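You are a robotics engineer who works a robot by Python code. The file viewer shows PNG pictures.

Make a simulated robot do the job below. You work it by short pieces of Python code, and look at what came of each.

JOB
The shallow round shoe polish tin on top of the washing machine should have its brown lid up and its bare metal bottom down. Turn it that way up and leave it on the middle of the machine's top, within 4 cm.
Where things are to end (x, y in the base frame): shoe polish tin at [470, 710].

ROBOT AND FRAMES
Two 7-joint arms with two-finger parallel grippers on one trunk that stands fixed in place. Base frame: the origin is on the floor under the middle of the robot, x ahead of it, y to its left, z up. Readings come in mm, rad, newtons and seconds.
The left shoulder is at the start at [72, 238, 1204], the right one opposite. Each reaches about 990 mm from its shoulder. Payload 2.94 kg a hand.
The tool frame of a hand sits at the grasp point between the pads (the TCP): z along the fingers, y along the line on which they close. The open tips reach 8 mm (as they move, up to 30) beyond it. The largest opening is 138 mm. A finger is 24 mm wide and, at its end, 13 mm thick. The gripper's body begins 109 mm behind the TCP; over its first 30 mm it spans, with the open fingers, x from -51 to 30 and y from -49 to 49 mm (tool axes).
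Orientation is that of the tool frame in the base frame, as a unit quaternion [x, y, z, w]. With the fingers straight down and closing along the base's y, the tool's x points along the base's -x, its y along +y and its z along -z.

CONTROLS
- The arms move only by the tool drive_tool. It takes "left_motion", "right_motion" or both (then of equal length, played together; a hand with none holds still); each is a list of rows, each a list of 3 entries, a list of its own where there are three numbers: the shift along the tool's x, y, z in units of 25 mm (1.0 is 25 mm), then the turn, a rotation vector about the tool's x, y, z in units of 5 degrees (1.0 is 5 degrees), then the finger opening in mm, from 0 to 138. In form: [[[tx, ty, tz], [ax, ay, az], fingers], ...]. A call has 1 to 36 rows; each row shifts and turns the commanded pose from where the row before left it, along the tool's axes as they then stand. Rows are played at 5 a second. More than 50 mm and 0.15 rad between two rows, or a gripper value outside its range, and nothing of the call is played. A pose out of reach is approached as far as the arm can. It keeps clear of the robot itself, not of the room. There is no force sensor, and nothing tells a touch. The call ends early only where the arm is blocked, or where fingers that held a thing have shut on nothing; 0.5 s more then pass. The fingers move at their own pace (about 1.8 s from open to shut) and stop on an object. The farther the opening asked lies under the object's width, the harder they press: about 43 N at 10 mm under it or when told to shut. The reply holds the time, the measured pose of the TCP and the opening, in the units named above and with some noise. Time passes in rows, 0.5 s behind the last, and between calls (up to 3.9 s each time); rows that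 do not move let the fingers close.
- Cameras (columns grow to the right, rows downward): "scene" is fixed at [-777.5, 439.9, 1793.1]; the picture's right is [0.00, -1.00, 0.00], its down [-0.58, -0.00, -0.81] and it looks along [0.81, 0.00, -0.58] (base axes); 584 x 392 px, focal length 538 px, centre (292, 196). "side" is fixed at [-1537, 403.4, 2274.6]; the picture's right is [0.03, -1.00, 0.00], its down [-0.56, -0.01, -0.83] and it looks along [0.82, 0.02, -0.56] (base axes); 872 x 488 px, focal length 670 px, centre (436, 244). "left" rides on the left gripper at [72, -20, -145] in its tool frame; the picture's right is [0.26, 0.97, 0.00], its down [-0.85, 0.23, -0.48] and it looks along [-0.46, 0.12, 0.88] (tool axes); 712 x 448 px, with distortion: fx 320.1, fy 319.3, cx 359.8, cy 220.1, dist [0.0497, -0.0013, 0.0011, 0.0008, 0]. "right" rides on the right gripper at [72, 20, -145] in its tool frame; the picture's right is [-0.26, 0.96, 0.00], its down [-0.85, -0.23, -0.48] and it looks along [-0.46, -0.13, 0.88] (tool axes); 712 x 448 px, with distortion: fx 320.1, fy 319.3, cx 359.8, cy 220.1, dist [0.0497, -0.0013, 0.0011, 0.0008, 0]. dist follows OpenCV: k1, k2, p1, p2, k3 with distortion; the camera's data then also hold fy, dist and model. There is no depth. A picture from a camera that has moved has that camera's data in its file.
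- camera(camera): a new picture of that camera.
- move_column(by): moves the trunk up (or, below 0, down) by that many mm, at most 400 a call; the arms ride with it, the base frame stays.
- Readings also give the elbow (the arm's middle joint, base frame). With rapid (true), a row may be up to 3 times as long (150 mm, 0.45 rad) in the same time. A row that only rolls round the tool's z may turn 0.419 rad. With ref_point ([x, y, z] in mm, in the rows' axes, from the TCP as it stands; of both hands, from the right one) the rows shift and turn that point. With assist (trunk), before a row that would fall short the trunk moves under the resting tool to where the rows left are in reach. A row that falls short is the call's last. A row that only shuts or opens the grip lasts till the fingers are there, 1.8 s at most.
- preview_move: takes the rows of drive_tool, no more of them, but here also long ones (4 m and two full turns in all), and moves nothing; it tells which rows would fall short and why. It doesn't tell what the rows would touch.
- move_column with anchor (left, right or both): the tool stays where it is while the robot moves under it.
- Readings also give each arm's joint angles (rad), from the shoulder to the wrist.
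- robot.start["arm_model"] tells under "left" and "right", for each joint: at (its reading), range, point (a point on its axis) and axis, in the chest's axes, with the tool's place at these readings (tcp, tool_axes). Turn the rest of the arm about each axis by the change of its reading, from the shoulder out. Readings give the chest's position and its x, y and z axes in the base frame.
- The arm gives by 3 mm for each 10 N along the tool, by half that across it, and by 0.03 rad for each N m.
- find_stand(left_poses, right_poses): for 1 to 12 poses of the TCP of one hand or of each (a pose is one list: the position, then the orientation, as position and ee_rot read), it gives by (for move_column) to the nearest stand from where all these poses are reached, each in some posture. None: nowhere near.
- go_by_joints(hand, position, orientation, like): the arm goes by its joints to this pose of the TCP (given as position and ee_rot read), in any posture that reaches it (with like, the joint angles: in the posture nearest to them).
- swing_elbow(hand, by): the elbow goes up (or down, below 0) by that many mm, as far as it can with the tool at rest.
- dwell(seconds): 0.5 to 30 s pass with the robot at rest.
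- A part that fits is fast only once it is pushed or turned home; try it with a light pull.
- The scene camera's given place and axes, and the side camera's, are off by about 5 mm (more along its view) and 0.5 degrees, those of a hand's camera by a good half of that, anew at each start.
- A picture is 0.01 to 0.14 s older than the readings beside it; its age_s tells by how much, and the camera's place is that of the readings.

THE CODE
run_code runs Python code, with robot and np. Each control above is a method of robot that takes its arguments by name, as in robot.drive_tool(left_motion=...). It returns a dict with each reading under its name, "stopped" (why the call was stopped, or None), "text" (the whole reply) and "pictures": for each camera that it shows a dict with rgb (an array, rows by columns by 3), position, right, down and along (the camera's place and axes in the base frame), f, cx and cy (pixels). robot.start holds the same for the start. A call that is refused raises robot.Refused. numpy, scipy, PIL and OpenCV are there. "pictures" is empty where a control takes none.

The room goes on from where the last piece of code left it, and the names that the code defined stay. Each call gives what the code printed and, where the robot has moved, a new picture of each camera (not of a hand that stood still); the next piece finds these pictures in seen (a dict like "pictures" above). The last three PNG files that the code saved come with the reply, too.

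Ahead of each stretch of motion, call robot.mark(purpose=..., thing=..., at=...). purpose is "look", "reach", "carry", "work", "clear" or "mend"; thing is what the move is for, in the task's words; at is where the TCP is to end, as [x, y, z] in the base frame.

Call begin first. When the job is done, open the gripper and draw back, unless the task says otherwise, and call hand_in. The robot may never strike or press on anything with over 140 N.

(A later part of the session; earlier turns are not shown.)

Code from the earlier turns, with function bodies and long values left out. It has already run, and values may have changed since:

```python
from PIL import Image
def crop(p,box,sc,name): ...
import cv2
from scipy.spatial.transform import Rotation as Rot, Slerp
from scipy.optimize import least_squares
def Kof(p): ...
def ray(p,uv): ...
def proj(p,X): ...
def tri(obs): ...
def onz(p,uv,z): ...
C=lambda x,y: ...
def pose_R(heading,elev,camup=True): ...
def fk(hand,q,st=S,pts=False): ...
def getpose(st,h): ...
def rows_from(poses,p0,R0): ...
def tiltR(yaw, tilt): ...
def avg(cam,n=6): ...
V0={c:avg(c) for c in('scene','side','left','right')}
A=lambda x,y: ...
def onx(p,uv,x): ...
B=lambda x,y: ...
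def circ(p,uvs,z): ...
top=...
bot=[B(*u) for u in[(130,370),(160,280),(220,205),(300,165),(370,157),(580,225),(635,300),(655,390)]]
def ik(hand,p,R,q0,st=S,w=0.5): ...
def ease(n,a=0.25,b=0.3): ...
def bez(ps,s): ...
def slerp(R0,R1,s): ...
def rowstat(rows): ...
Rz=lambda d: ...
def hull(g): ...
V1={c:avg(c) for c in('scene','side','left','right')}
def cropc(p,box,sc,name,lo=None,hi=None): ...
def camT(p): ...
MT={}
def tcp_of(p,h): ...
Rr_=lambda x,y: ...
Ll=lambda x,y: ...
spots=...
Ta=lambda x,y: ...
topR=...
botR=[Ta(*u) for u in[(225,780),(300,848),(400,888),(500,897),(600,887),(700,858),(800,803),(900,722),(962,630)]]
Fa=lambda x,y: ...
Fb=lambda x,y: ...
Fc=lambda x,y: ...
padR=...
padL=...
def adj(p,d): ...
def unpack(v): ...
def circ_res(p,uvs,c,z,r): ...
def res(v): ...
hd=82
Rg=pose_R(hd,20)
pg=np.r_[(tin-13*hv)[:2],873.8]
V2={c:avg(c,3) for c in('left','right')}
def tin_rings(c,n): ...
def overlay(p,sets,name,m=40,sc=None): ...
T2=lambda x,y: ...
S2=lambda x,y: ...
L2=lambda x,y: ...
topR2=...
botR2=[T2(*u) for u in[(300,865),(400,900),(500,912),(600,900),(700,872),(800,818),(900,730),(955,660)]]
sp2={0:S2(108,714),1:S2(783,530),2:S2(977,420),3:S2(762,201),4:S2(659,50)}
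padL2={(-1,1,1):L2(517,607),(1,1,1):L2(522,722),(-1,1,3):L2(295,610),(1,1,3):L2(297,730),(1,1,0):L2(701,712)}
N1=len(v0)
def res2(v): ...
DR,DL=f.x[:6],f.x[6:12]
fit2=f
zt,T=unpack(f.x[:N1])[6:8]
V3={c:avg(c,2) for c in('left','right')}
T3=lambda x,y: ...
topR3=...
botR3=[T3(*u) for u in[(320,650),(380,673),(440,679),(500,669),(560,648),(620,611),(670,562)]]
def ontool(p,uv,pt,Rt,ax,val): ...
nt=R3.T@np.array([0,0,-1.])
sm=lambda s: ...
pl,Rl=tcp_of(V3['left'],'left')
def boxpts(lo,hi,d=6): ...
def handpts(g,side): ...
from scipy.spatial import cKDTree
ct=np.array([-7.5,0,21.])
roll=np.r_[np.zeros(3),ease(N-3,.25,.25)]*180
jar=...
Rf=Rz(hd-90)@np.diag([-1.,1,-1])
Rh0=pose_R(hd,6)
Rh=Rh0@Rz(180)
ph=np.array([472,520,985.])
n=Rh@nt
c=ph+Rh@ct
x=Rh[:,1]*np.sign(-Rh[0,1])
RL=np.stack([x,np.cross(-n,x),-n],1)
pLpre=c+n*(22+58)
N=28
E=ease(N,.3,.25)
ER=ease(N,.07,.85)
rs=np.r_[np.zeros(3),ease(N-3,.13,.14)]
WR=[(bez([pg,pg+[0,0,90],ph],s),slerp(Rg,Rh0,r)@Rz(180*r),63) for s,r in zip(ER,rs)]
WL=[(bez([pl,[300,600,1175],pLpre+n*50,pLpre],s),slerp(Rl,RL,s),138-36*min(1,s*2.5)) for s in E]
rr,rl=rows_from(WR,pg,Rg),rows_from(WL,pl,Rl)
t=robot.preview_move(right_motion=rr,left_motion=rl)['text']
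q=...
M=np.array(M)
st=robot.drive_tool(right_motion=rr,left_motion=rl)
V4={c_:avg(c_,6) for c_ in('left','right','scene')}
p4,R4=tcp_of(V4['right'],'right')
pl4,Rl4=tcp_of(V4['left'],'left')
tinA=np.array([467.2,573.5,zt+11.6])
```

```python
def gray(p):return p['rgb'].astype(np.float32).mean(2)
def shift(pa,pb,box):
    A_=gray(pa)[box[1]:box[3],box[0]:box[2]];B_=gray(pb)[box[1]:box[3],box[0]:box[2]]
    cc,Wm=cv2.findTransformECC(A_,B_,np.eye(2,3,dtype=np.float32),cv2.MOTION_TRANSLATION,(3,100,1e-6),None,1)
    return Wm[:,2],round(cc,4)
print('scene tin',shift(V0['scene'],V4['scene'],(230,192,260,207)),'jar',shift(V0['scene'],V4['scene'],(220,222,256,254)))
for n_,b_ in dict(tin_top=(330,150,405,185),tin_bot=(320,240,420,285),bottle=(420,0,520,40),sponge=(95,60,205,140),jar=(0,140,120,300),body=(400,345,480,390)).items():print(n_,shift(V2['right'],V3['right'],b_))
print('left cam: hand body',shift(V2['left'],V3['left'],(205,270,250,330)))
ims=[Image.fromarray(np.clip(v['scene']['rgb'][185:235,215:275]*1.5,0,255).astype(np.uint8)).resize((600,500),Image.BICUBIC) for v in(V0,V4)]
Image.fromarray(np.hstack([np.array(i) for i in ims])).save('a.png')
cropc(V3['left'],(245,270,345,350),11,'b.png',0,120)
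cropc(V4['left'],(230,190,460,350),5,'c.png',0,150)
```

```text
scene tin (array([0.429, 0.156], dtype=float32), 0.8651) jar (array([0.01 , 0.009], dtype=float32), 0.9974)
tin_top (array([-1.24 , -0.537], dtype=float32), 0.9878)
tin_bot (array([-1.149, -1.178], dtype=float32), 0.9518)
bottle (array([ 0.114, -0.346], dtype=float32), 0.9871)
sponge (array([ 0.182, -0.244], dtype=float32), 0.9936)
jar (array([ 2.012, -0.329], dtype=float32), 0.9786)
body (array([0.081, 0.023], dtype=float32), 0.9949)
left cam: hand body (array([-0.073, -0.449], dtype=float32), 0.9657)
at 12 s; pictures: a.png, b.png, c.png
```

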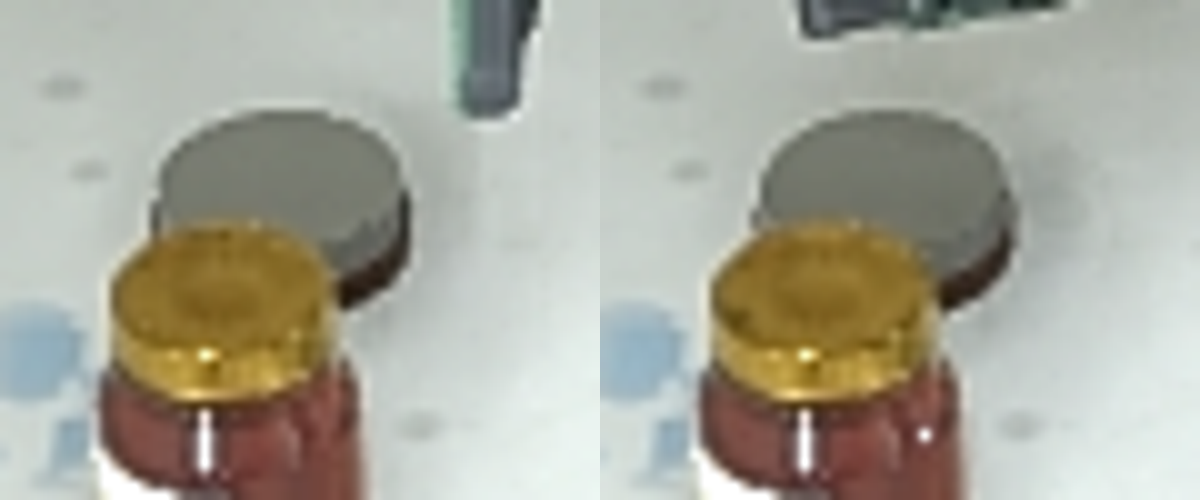

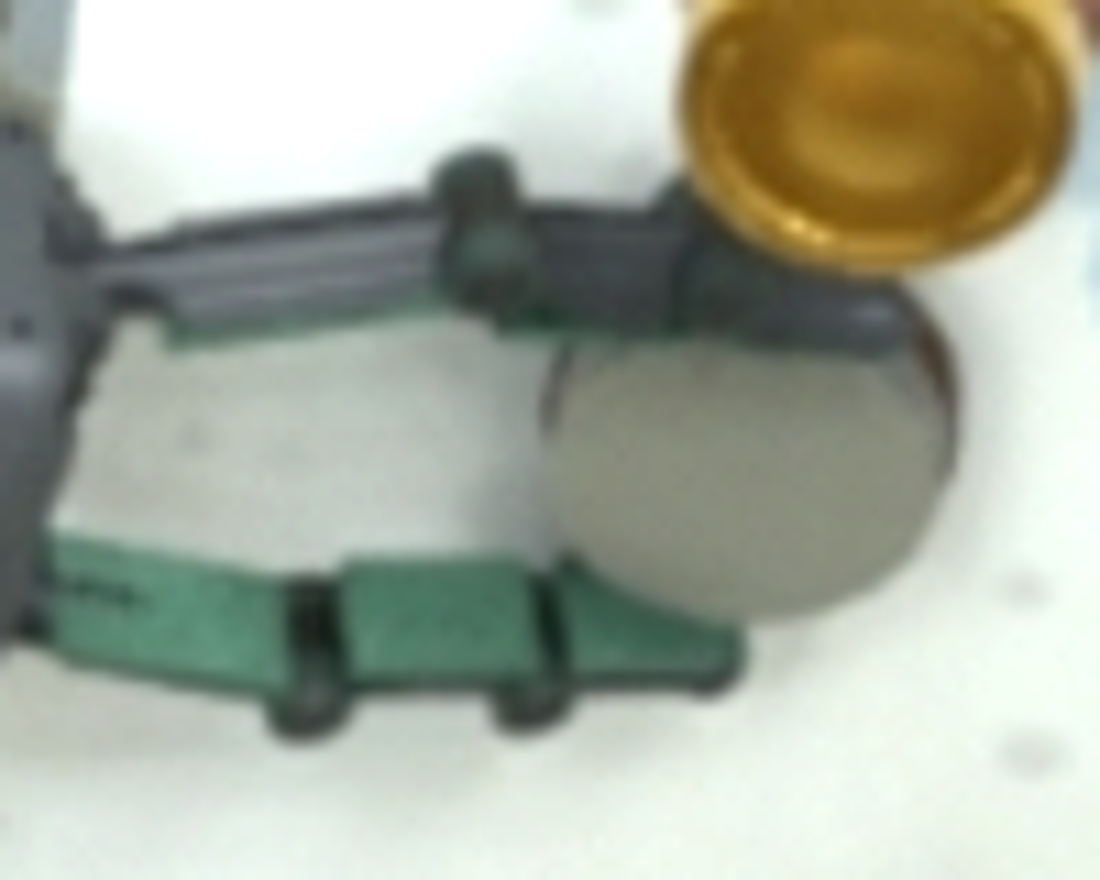

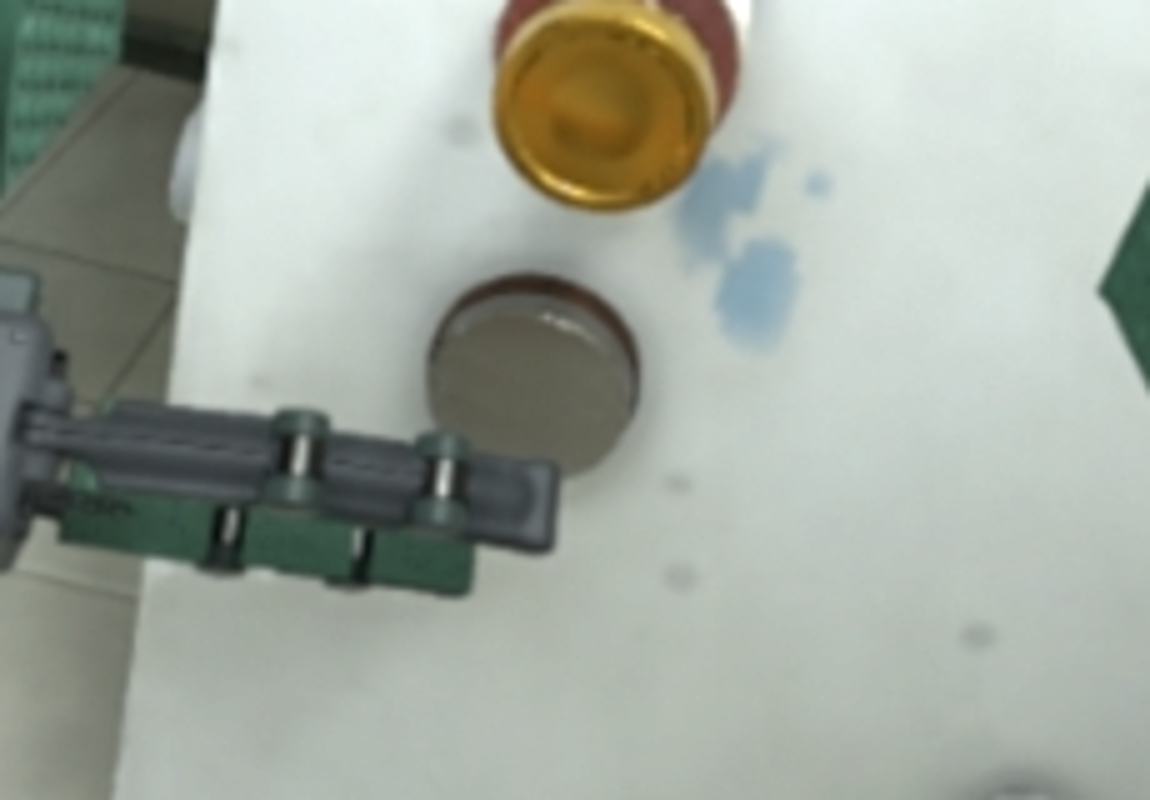

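```python
cropc(V4['right'],(280,70,500,310),4,'a.png',30,190)
a0=V0['right']['rgb'];
im=np.hstack([a0[210:370,140:270],a0[140:300,480:610]]).astype(float)*255/140
Image.fromarray(np.clip(im,0,255).astype(np.uint8)).resize((260*5,160*5),Image.BICUBIC).save('b.png')
a0=V4['right']['rgb'];
im=np.hstack([a0[180:320,240:330],a0[150:290,395:485]]).astype(float)*255/110
Image.fromarray(np.clip(im,0,255).astype(np.uint8)).resize((180*7,140*7),Image.BICUBIC).save('c.png')
```

```text
at 12 s; pictures: a.png, b.png, c.png
```

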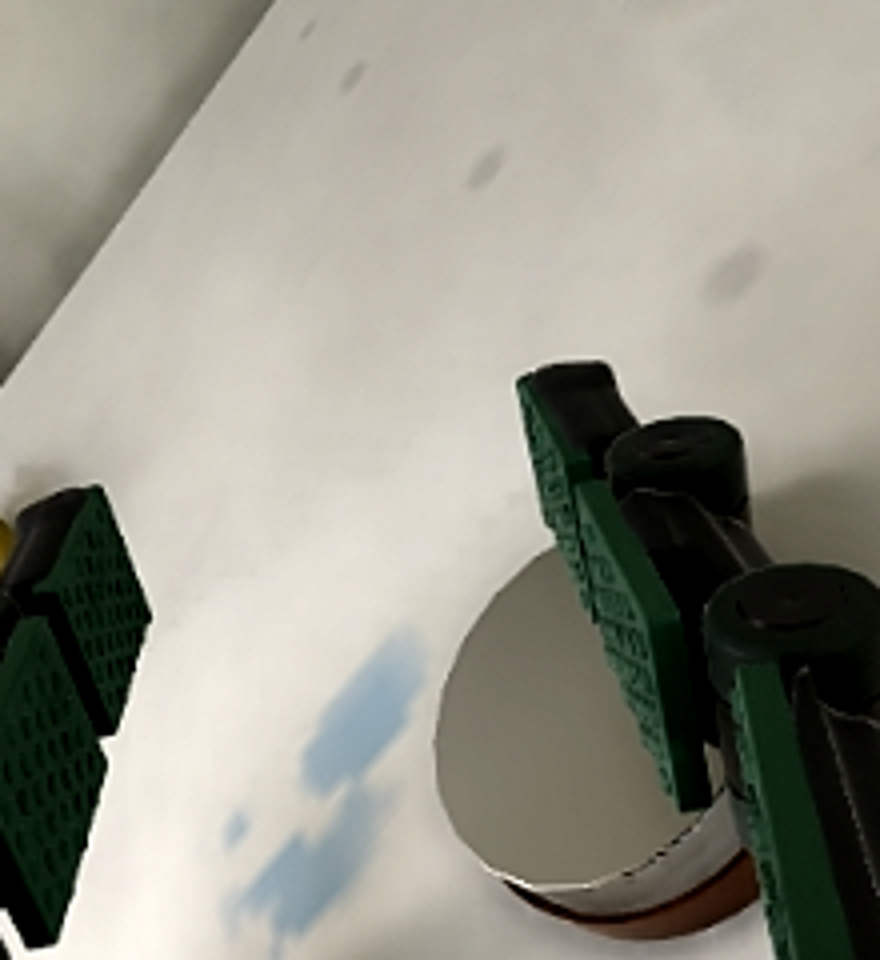

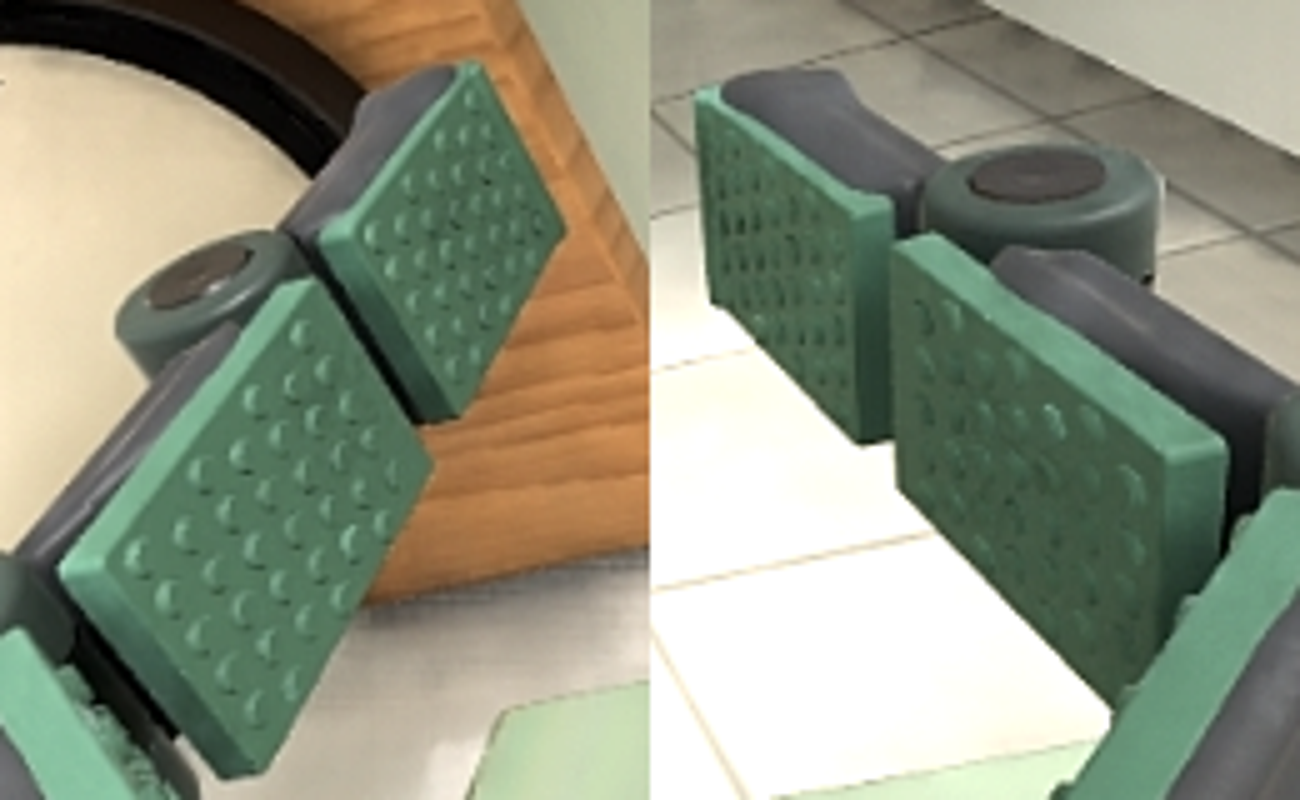

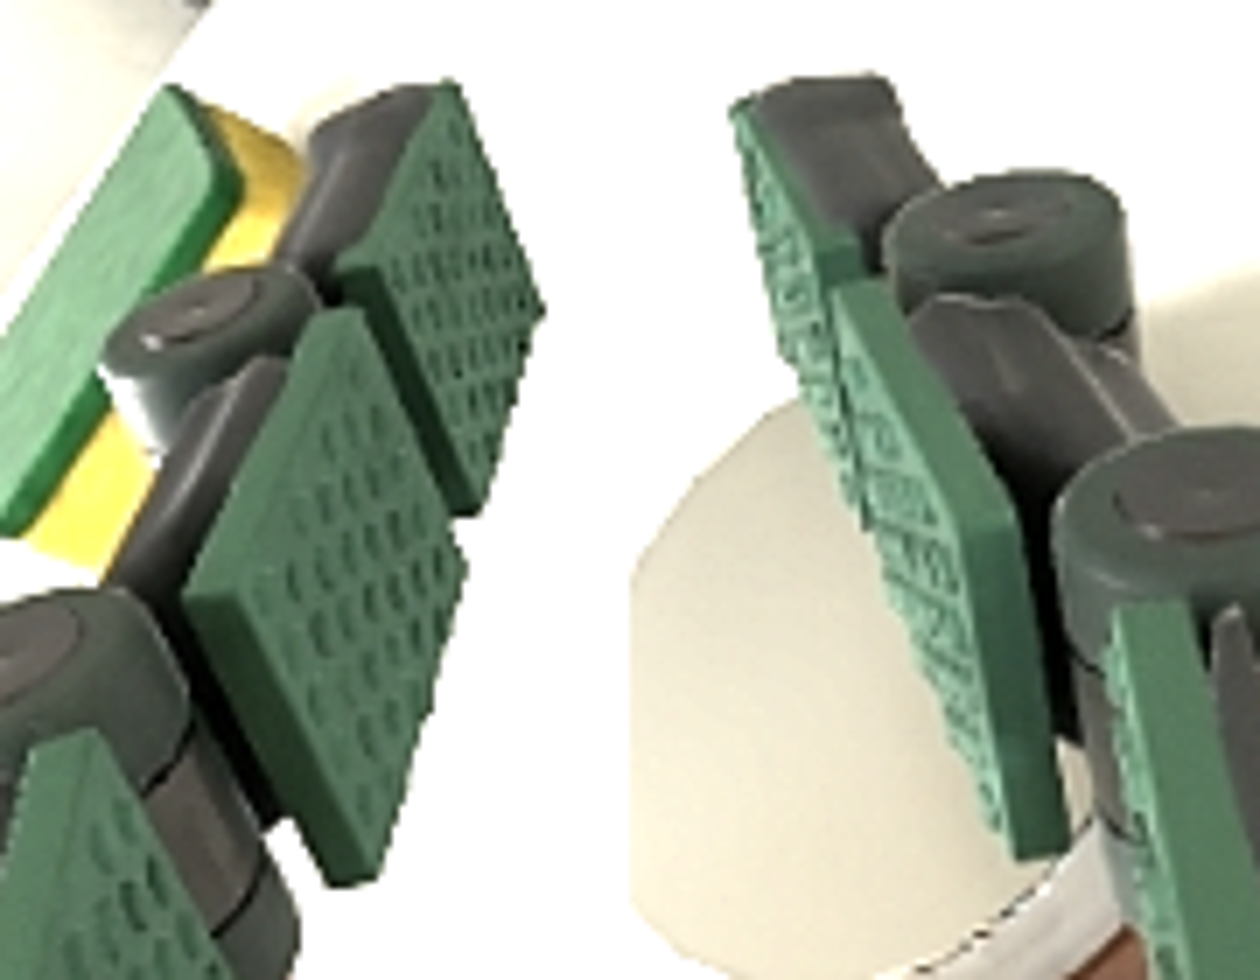

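```python
G0a=lambda x,y:(140+x/5,210+y/5);G0b=lambda x,y:(480+(x-650)/5,140+y/5)
G4a=lambda x,y:(240+x/7,180+y/7);G4b=lambda x,y:(395+(x-630)/7,150+y/7);G3=lambda x,y:(270+x/7,150+y/7)
pad0={(1,-1,0):G0a(479,59),(-1,-1,0):G0a(568,233),(1,-1,1):G0a(348,238),(-1,-1,1):G0a(458,418),(1,-1,2):G0a(313,278),(-1,-1,2):G0a(435,466),(1,-1,3):G0a(102,580),(-1,-1,3):G0a(261,774),
      (1,1,0):G0b(696,92),(-1,1,0):G0b(711,303),(1,1,1):G0b(853,212),(-1,1,1):G0b(860,446),(1,1,2):G0b(893,244),(-1,1,2):G0b(897,488),(1,1,3):G0b(1165,457)}
pad4={(1,-1,0):G4a(454,79),(-1,-1,0):G4a(547,312),(1,-1,1):G4a(372,268),(-1,-1,1):G4a(480,513),(1,-1,2):G4a(362,308),(-1,-1,2):G4a(468,566),(1,-1,3):G4a(236,601),(-1,-1,3):G4a(376,882),
      (1,1,0):G4b(728,108),(-1,1,0):G4b(782,358),(1,1,1):G4b(818,254),(-1,1,1):G4b(866,530),(1,1,2):G4b(834,289),(1,1,3):G4b(963,528),(-1,1,3):G4b(1014,862)}
pad3={(1,-1,0):G3(177,312),(1,-1,1):G3(84,508),(-1,-1,1):G3(200,748),(1,-1,2):G3(62,545),(-1,-1,2):G3(183,805),(1,1,0):G3(1050,90),(1,1,1):G3(1146,234),(1,1,2):G3(1169,274)}
S4=lambda x,y:(280+x/4,70+y/4);L4=lambda x,y:(230+x/5,190+y/5)
spR={'1':{i:s[0] for i,s in enumerate(spots)},'2':sp2,'4':{0:S4(235,828),2:S4(734,273),3:S4(485,168),4:S4(352,77),5:S4(308,30)}}
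spL={'1':{i:s[1] for i,s in enumerate(spots)},'4':{0:L4(818,184),1:L4(678,484),2:L4(681,577),3:L4(978,636)}}
O4=lambda x,y:(367+x/6,181+y/6);OL=lambda x,y:(301+x/13,229+y/13)
topR4=[O4(*u) for u in[(300,160),(243,203),(200,258),(165,318),(140,385),(130,470),(143,545),(178,605),(230,648),(290,665),(360,664),(420,647),(470,617),(530,555)]]
botR4=[O4(*u) for u in[(350,725),(400,741),(450,745),(500,738),(550,721),(600,693)]]
topL4=[OL(*u) for u in[(190,520),(215,595),(560,737),(650,690),(705,610),(545,335),(495,318)]]
botL4=[OL(*u) for u in[(240,305),(320,235),(450,203),(570,225),(670,290),(730,380),(745,470)]]
RV={'1':V1,'2':V2,'3':V3,'4':V4};LV={'1':V1,'4':V4}
TPr={k:tcp_of(v['right'],'right') for k,v in RV.items()};TPl={k:tcp_of(v['left'],'left') for k,v in LV.items()}
spec=dict(dr=DR,dl=DL,er=np.zeros((4,6)),el=np.zeros((2,6)),tip=[8,24,29,30.],dz=[-33,-39,-72.],hw=[11.6],gy=[0,1.],g3=[75.5],zt=[849.],sp=unpack(fit2.x[:N1])[8],A=[468.7,572],B=[467,574.],C=[468,572.],sh=[23.2,34.8,36.5])
spec={k:np.array(v,float) for k,v in spec.items()}
def up(v):
    o={};i=0
    for k,a in spec.items():o[k]=v[i:i+a.size].reshape(a.shape);i+=a.size
    return o
def truepose(pR,e):return pR[0]+e[:3],Rot.from_rotvec(np.radians(e[3:])).as_matrix()@pR[1]
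def camat(h,pR,d,base=None):
    q=dict(base or V1[h]);q['position']=pR[0]+pR[1]@MT[h][0];q['right'],q['down'],q['along']=(pR[1]@MT[h][1]).T;return adj(q,d)
def padpt(P_,key,g,tip):
    sx,sy,i=key;return np.array([sx*P_['hw'][0],sy*(g/2+P_['gy'][0]+(P_['gy'][1]-P_['gy'][0])*[0,.45,.54,1][i]),tip+[0,*P_['dz']][i]])
def res3(v):
    P_=up(v);dr,dl=P_['dr'],P_['dl'];zt=P_['zt'][0];h,rb,rl_=P_['sh']
    tr={k:truepose(TPr[k],e) for k,e in zip('1234',P_['er'])};tl={k:truepose(TPl[k],e) for k,e in zip('14',P_['el'])}
    cr={k:camat('right',t,dr) for k,t in tr.items()};cl={k:camat('left',t,dl) for k,t in tl.items()}
    w=np.array([.8]*3+[.12]*3)
    o=[dr[:3]/2.5,dr[3:]/.25,dl[:3]/2.5,dl[3:]/.25,(P_['er']/w).ravel(),(P_['el']/w).ravel(),[(P_['tip'][0]-7.7)/.6]]
    c0=camat('right',(np.zeros(3),np.eye(3)),dr)
    for obs,g,t in zip((pad0,padR,pad3,pad4),(137.8,99.6,P_['g3'][0],62.8),P_['tip']):
        o.append(((proj(c0,[padpt(P_,k,g,t) for k in obs])-list(obs.values()))/.5).ravel())
    for k,obs in(('1',padL),('2',padL2)):
        o.append(((proj(cl['1'],[tr[k][0]+tr[k][1]@padpt(P_,q,99.6,P_['tip'][1]) for q in obs])-list(obs.values()))/.6).ravel())
    for cams,sps in((cr,spR),(cl,spL)):
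        for k,obs in sps.items():o.append(((proj(cams[k],[[*P_['sp'][i],zt] for i in obs])-list(obs.values()))/.35).ravel())
    for cam,t_,b_,c_ in((cr['1'],topR,botR,'A'),(cr['2'],topR2,botR2,'A'),(cr['3'],topR3,botR3,'B'),(cr['4'],topR4,botR4,'C'),(cl['1'],top,bot[1:-1],'A'),(cl['4'],topL4,botL4,'C')):
        o+=[circ_res(cam,t_,P_[c_],zt+h,rb)/.8,circ_res(cam,b_,P_[c_],zt+.5,rl_)/.8]
    return np.concatenate(o)
f=least_squares(res3,np.concatenate([a.ravel() for a in spec.values()]),max_nfev=8);sd=up(np.sqrt(np.diag(np.linalg.inv(f.jac.T@f.jac))));F=up(f.x)
for k in F:
    if k!='sp':print(k,F[k],sd[k] if k[0]!='e' else '')
print(np.sqrt(np.mean(f.fun**2)),np.abs(f.fun).max())
t3=truepose(TPr['3'],F['er'][2]);print('tin in tool at failed grip',t3[1].T@(np.r_[F['B'],F['zt']+11]-t3[0]))
```

```text
dr [-2.431 -3.102 -6.388 -0.105  0.155  0.221] [0.231 0.387 0.641 0.086 0.077 0.034]
dl [ 2.004 -2.783 -0.77   0.212 -0.061  0.189] [1.78  1.545 2.054 0.148 0.163 0.126]
er [[ 0.499  0.585  0.306  0.015 -0.072  0.015]
 [ 0.4   -0.21  -0.207 -0.029 -0.053  0.118]
 [ 0.     0.     0.342  0.032  0.029 -0.   ]
 [-0.565 -0.522 -0.394  0.032 -0.023 -0.066]] 
el [[ 0.03   0.292 -0.188  0.013  0.    -0.025]
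 [-0.365 -0.145  0.141 -0.024  0.026 -0.028]] 
tip [ 7.863 22.524 27.456 28.503] [0.576 0.597 0.633 0.611]
dz [-32.665 -39.117 -72.336] [0.23  0.244 0.31 ]
hw [11.592] [0.048]
gy [0.507 2.747] [0.15 0.14]
g3 [74.898] [0.233]
zt [850.2] [0.748]
A [469.111 570.705] [0.507 0.909]
B [466.898 572.277] [0.824 1.151]
C [468.641 569.863] [0.591 0.902]
sh [22.913 34.924 37.405] [0.351 0.157 0.284]
0.7073007326651051 4.604243929228687
tin in tool at failed grip [-7.1   -0.122 18.819]
at 12 s; pictures: none, as the robot has not moved
```

```python
DR,DL=F['dr'],F['dl'];zt=850.2
def tin_rings(c,n):
    n=n/np.linalg.norm(n);u=np.cross(n,[.3,.5,.1]);u/=np.linalg.norm(u);w=np.cross(n,u)
    t=np.linspace(0,2*np.pi,48,endpoint=False)[:,None];e=np.cos(t)*u+np.sin(t)*w
    return [c-n*11.4+34.9*e,c+n*11+37.4*e,c+n*.3+37.4*e]
tin=np.r_[F['C'],zt+11.5]
hd=86;Rg=pose_R(hd,17.5);hv=np.array([np.cos(np.radians(hd)),np.sin(np.radians(hd)),0])
pg=np.r_[(tin-11.5*hv)[:2],871.3]
p0,R0=getpose(st,'right');print(p0,p4)
N=11;E=ease(N,.35,.5);Er=np.r_[ease(7,.3,.4),np.ones(4)]
W=[(bez([p0,pg+[0,-1,35],pg],s),slerp(R0,Rg,r),100) for s,r in zip(E,Er)]
rows=rows_from(W,p0,R0);print(rowstat(rows),pg,[round((handpts(100,1)@R.T+p)[:,2].min()-zt) for p,R,g in W])
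t=robot.preview_move(right_motion=rows)['text'];print(t)
assert t.startswith('every row')
robot.mark(purpose='mend',thing='shoe polish tin',at=[float(v) for v in pg])
st=robot.drive_tool(right_motion=rows);print(st['text'],st['stopped'])
cmdR=W[-1]
V5={c:avg(c,3) for c in('left','right')}
p5,R5=tcp_of(V5['right'],'right');print(p5,p5-pg,np.degrees(Rot.from_matrix(R5@Rg.T).as_rotvec()),R5.T@(tin-p5))
print(overlay(adj(V5['right'],DR),tin_rings(tin,np.array([0,0,-1.])),'a.png',60))
print(overlay(adj(V5['left'],DL),tin_rings(tin,np.array([0,0,-1.])),'b.png',60))
```

```text
[467.4 546.5 945.5] [468.232 549.262 945.915]
(11, np.float64(12.0), np.float64(0.134)) [467.839 558.391 871.3  ] [45, 44, 43, 39, 34, 27, 19, 12, 7, 4, 3]
every row is in reach
time_s: 14.1
left_position: [214.7, 580.0, 1172.3]
left_ee_rot: [0.015, 0.999, -0.05, -0.004]
left_opening: 117.1
left_joint angles: [2.112, 0.538, 1.346, 2.124, 0.852, 1.707, 0.757]
left_elbow: [393.4, 295.9, 1387.3]
right_position: [469.0, 560.8, 872.4]
right_ee_rot: [0.59, 0.55, 0.432, -0.403]
right_opening: 99.7
right_joint angles: [1.353, -0.417, -1.593, 0.602, 0.237, 0.164, -2.07]
right_elbow: [317.5, -4.5, 1029.5]
right joints allow a turn about the tool's z of: [6.283, -0.873]
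trunk travel left (down, up): [-344.0, 390.0]
chest position: [32.0, 0.6, 1172.8]
chest axes: [[0.996, -0.0001, -0.0892], [0.0, 1.0, -0.0006], [0.0892, 0.0006, 0.996]] None
[467.232 561.084 872.379] [-0.607  2.692  1.079] [ 0.07  -0.14  -0.127] [-7.539  0.748 11.649]
((240, 104, 495, 347), 3)
((254, 182, 418, 344), 6)
at 14 s; pictures: scene, right, side, a.png, b.png
```

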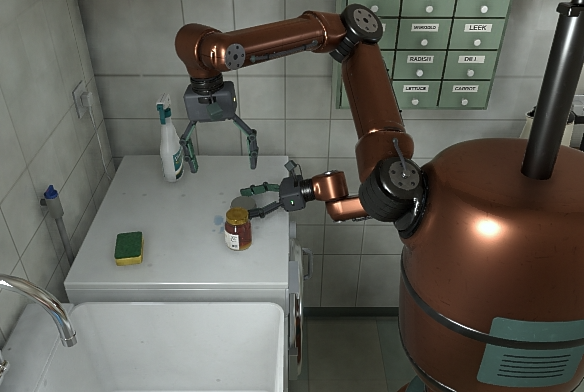

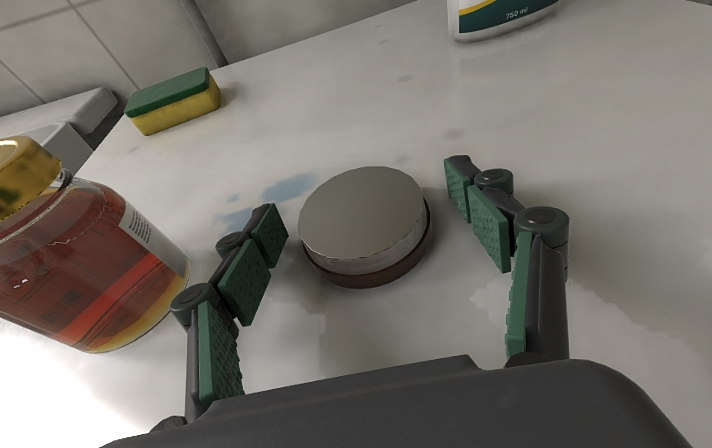

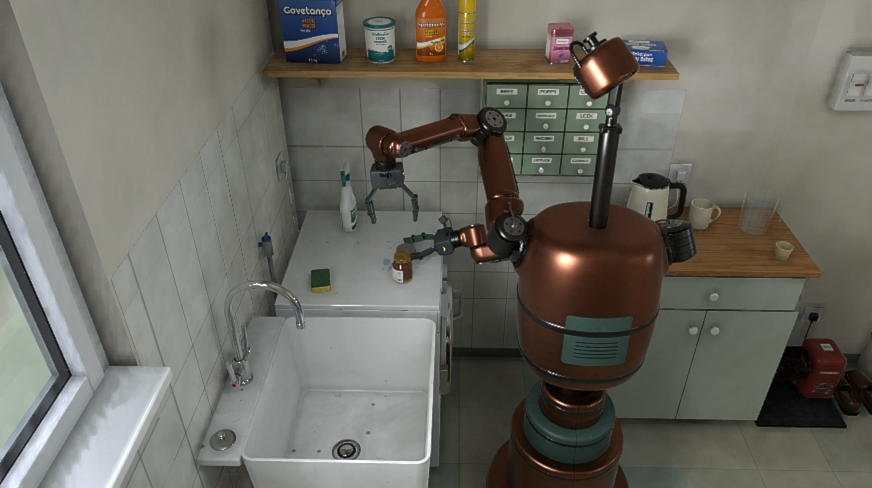

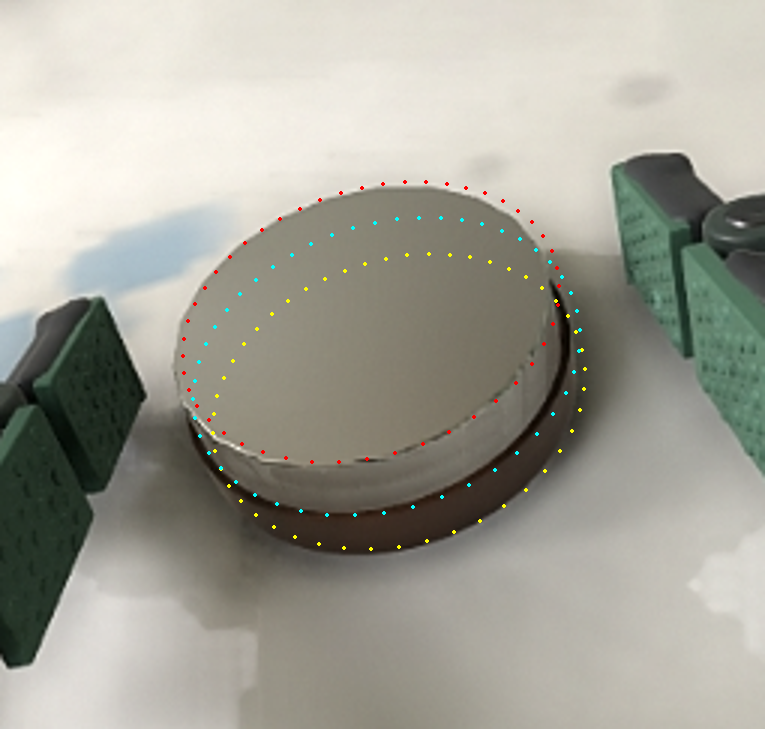

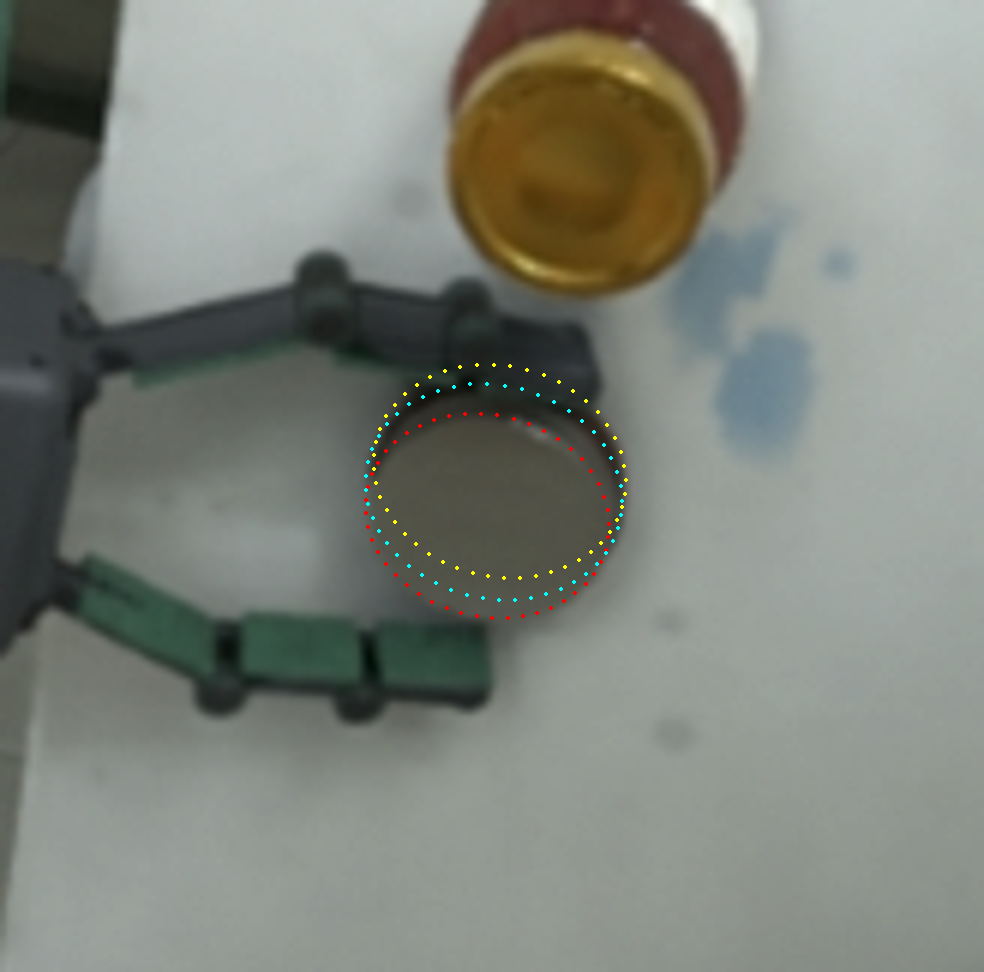

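```python
pg2=pg+[0,-2.3,-1.2]
W=[(pg2,Rg,88),(pg2,Rg,67),(pg2,Rg,67),(pg2,Rg,67),(pg2+[0,0,2],Rg,67),(pg2+[0,0,5],Rg,67),(pg2+[0,0,8.5],Rg,67),(pg2+[0,0,11],Rg,67)]
rows=rows_from(W,pg,Rg)
for r in rows:r[1]=[0.,0.,0.]
t=robot.preview_move(right_motion=rows)['text'];print(t)
robot.mark(purpose='mend',thing='shoe polish tin',at=[float(v) for v in W[-1][0]])
st=robot.drive_tool(right_motion=rows);print(st['text'],st['stopped'])
cmdR=W[-1]
V6={c:avg(c,3) for c in('right','left','scene')}
p6,R6=tcp_of(V6['right'],'right');print(p6)
nt=Rg.T@np.array([0,0,-1.]);ct=np.array([-5.7,0,13.5])
print(overlay(adj(V6['right'],DR),tin_rings(p6+R6@ct,R6@nt),'a.png',50))
print(overlay(adj(V6['left'],DL),tin_rings(p6+R6@ct,R6@nt),'b.png',50))
```

```text
every row is in reach
time_s: 16.8
left_position: [214.7, 580.1, 1172.2]
left_ee_rot: [0.015, 0.999, -0.05, -0.004]
left_opening: 117.1
left_joint angles: [2.112, 0.538, 1.346, 2.124, 0.852, 1.707, 0.757]
left_elbow: [393.3, 290.5, 1389.4]
right_position: [466.9, 556.5, 882.8]
right_ee_rot: [0.59, 0.55, 0.432, -0.403]
right_opening: 76.0
right_joint angles: [1.365, -0.374, -1.58, 0.684, 0.211, 0.122, -2.044]
right_elbow: [330.7, -12.0, 1032.0]
right joints allow a turn about the tool's z of: [2.443, -1.222]
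trunk travel left (down, up): [-344.0, 390.0]
chest position: [32.1, 0.7, 1172.8]
chest axes: [[0.996, -0.0001, -0.0893], [0.0, 1.0, -0.0007], [0.0893, 0.0007, 0.996]] None
[466.593 557.938 882.251]
((249, 111, 482, 332), 4)
((263, 195, 407, 338), 6)
at 17 s; pictures: scene, right, side, a.png, b.png
```

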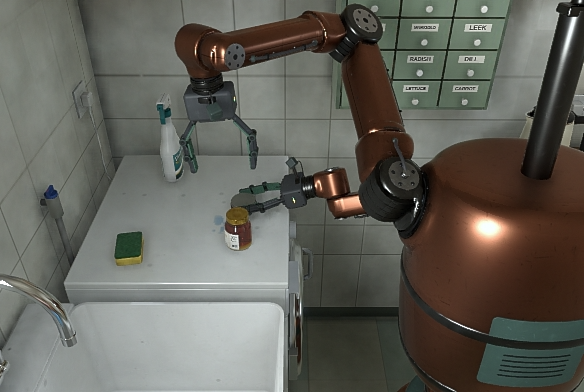

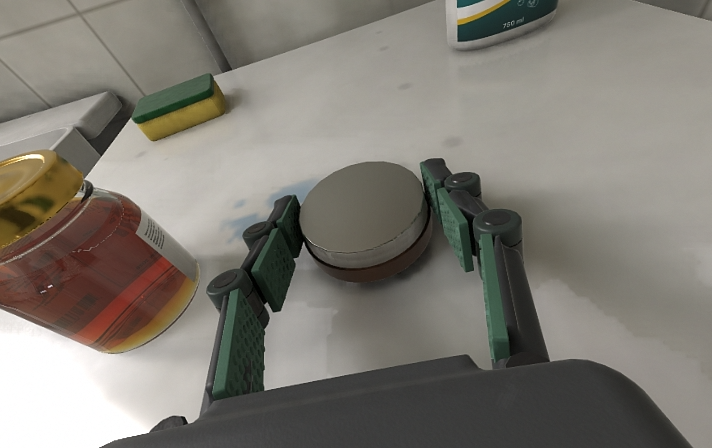

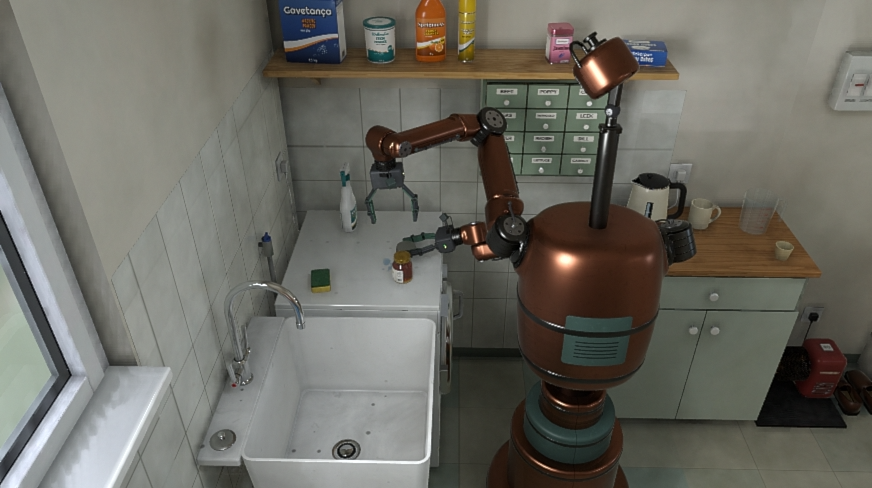

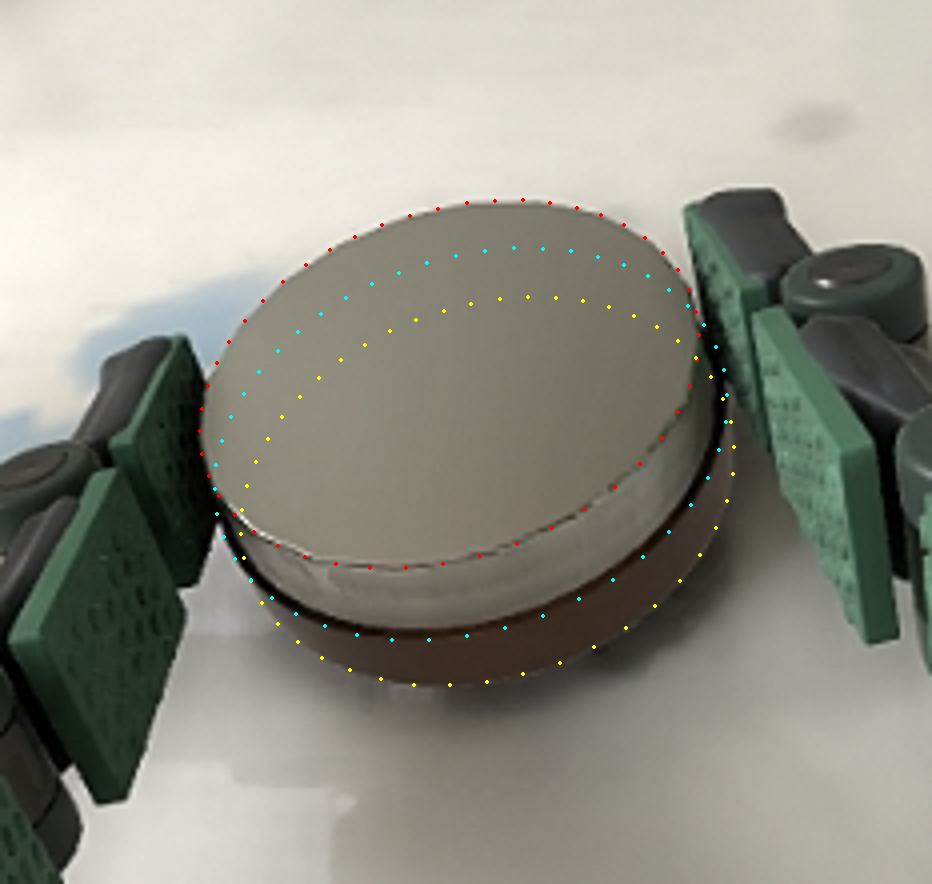

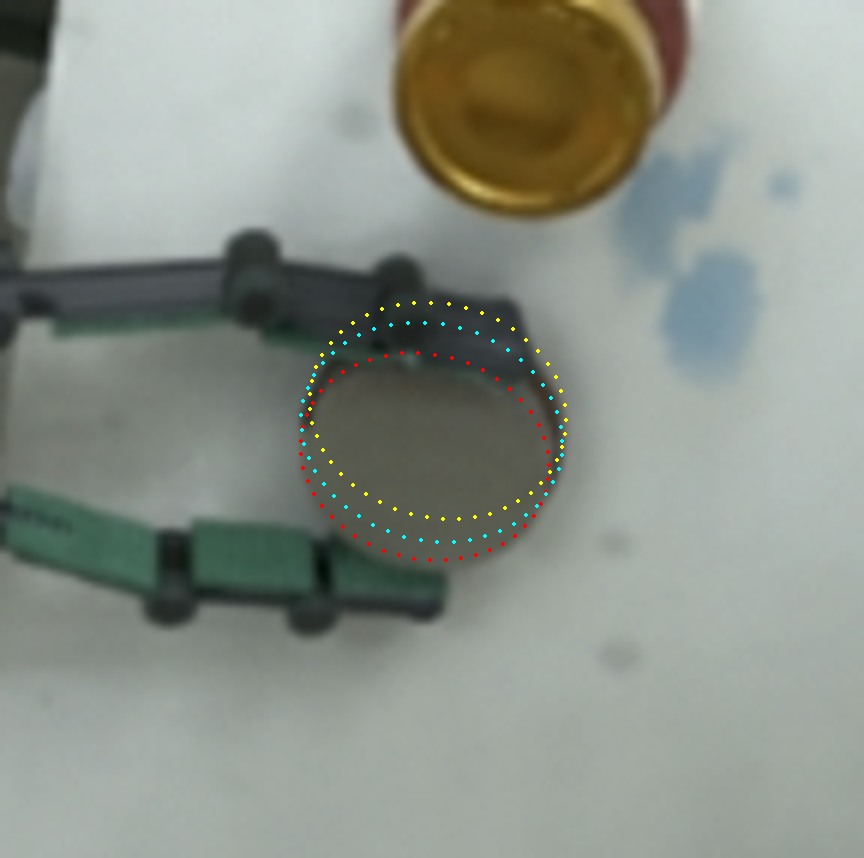

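```python
st=robot.dwell(seconds=1.5);print(st['time_s'],st['right_opening'],st['right_position'],st['stopped'])
V7={c:avg(c,3) for c in('right','left')}
for n_,b_ in dict(tin_top=(330,152,405,187),tin_bot=(320,240,420,272)).items():print(n_,shift(V6['right'],V7['right'],b_))
pl,Rl=getpose(st,'left');p0=cmdR[0]+[-.8,1.2,1.1]
Rh0=pose_R(hd,6);Rh=Rh0@Rz(180);ph=np.array([472,530,965.])
n=Rh@nt;c=ph+Rh@ct
x=Rh[:,1]*np.sign(-Rh[0,1]);RL=np.stack([x,np.cross(-n,x),-n],1)
pLpre=c+n*(22+55)
N=28;E=ease(N,.4,.25);ER=ease(N,.12,.85)
rs=np.r_[np.zeros(3),ease(N-3,.14,.14)]
WR=[(bez([p0,p0+[0,-8,60],ph],s),slerp(Rg,Rh0,r)@Rz(180*r),67) for s,r in zip(ER,rs)]
WL=[(bez([pl,pLpre+n*70+[-40,0,0],pLpre],s),slerp(Rl,RL,s),102) for s in E]
rr,rl=rows_from(WR,p0,Rg),rows_from(WL,pl,Rl)
print(rowstat(rr),rowstat(rl),c,n,pLpre)
t=robot.preview_move(right_motion=rr,left_motion=rl)['text'];print(t)
M=[]
for (p,R,g),(p_,R_,g_) in zip(WR,WL):
    HR=np.vstack([handpts(75,1),*tin_rings(ct,nt)])@R.T+p;HL=handpts(g_,-1)@R_.T+p_
    M.append((HR[HR[:,1]>390,2].min()-850,cKDTree(HR).query(HL)[0].min(),jar(HR),jar(HL),610-HR[:,0].max()))
M=np.array(M);print(M[:,0].round(),M[3:].min(0))
```

```text
18.3 76.0 [466.7, 556.1, 882.8] None
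tin_top (array([ 0.004, -0.005], dtype=float32), 0.9997)
tin_bot (array([ 0.002, -0.012], dtype=float32), 0.9996)
(28, np.float64(7.8), np.float64(0.146)) (28, np.float64(18.8), np.float64(0.017)) [472.978 543.988 969.258] [0.028 0.398 0.917] [ 475.12   574.617 1039.871]
every row is in reach
[13. 17. 23. 29. 34. 36. 36. 35. 35. 34. 34. 34. 35. 37. 40. 42. 44. 46. 44. 35. 29. 24. 22. 21. 23. 26. 28. 29.] [ 21.276  45.269  46.881 123.575  40.109]
at 18 s; pictures: scene, side
```

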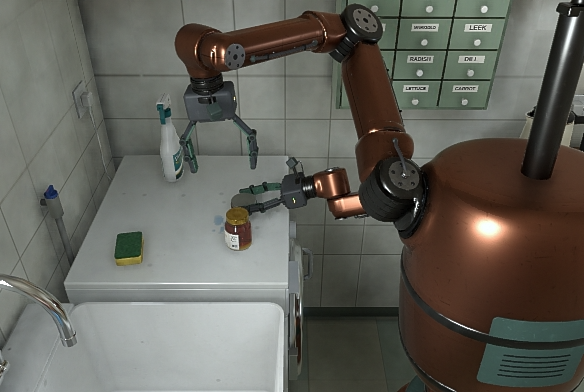

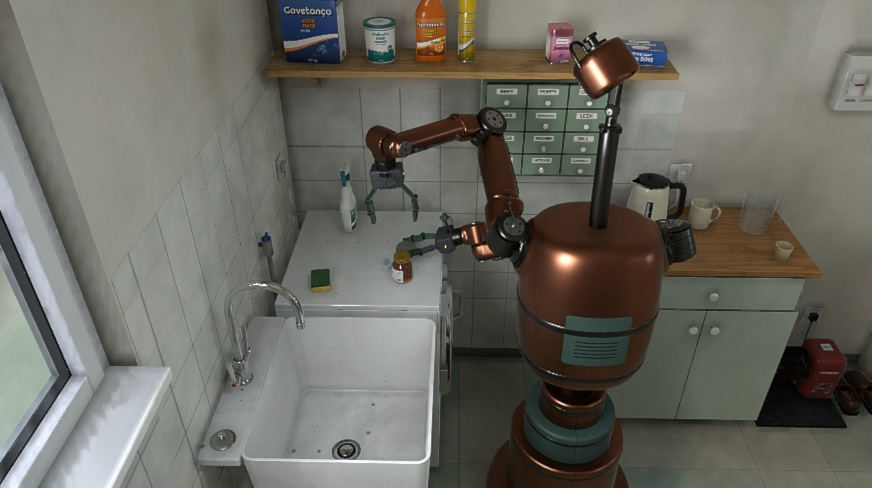

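```python
robot.mark(purpose='carry',thing='shoe polish tin',at=[float(v) for v in ph])
st=robot.drive_tool(right_motion=rr,left_motion=rl);print(st['text'],st['stopped'])
cmdR,cmdL=WR[-1],WL[-1]
V8={c_:avg(c_,4) for c_ in('left','right')}
p8,R8=tcp_of(V8['right'],'right');pl8,Rl8=tcp_of(V8['left'],'left');print(p8-ph,pl8-pLpre)
print(overlay(adj(V8['right'],DR),tin_rings(p8+R8@ct,R8@nt),'a.png',50))
print(overlay(adj(V8['left'],DL),tin_rings(p8+R8@ct,R8@nt),'b.png',50))
```

```text
time_s: 25.1
left_position: [475.5, 573.4, 1039.8]
left_ee_rot: [0.032, 0.978, -0.204, -0.008]
left_opening: 102.0
left_joint angles: [2.019, 0.604, 2.026, 1.555, 1.084, 1.751, 1.445]
left_elbow: [412.5, 332.8, 1343.4]
right_position: [473.3, 529.2, 964.5]
right_ee_rot: [-0.506, 0.544, 0.456, 0.49]
right_opening: 76.0
right_joint angles: [1.059, -0.319, -0.993, 1.15, 0.991, -0.319, -0.305]
right_elbow: [314.2, -53.8, 966.5]
left joints allow a turn about the tool's z of: [4.887, -1.571]
right joints allow a turn about the tool's z of: [0.175, -4.538]
trunk travel left (down, up): [-344.0, 390.0]
chest position: [32.2, 0.6, 1172.9]
chest axes: [[0.996, -0.0001, -0.0893], [0.0, 1.0, -0.0006], [0.0893, 0.0006, 0.996]] None
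[ 1.24   0.361 -1.801] [-0.477  1.188 -0.217]
((249, 111, 482, 332), 4)
((254, 68, 461, 273), 4)
at 25 s; pictures: scene, right, left, side, a.png, b.png
```

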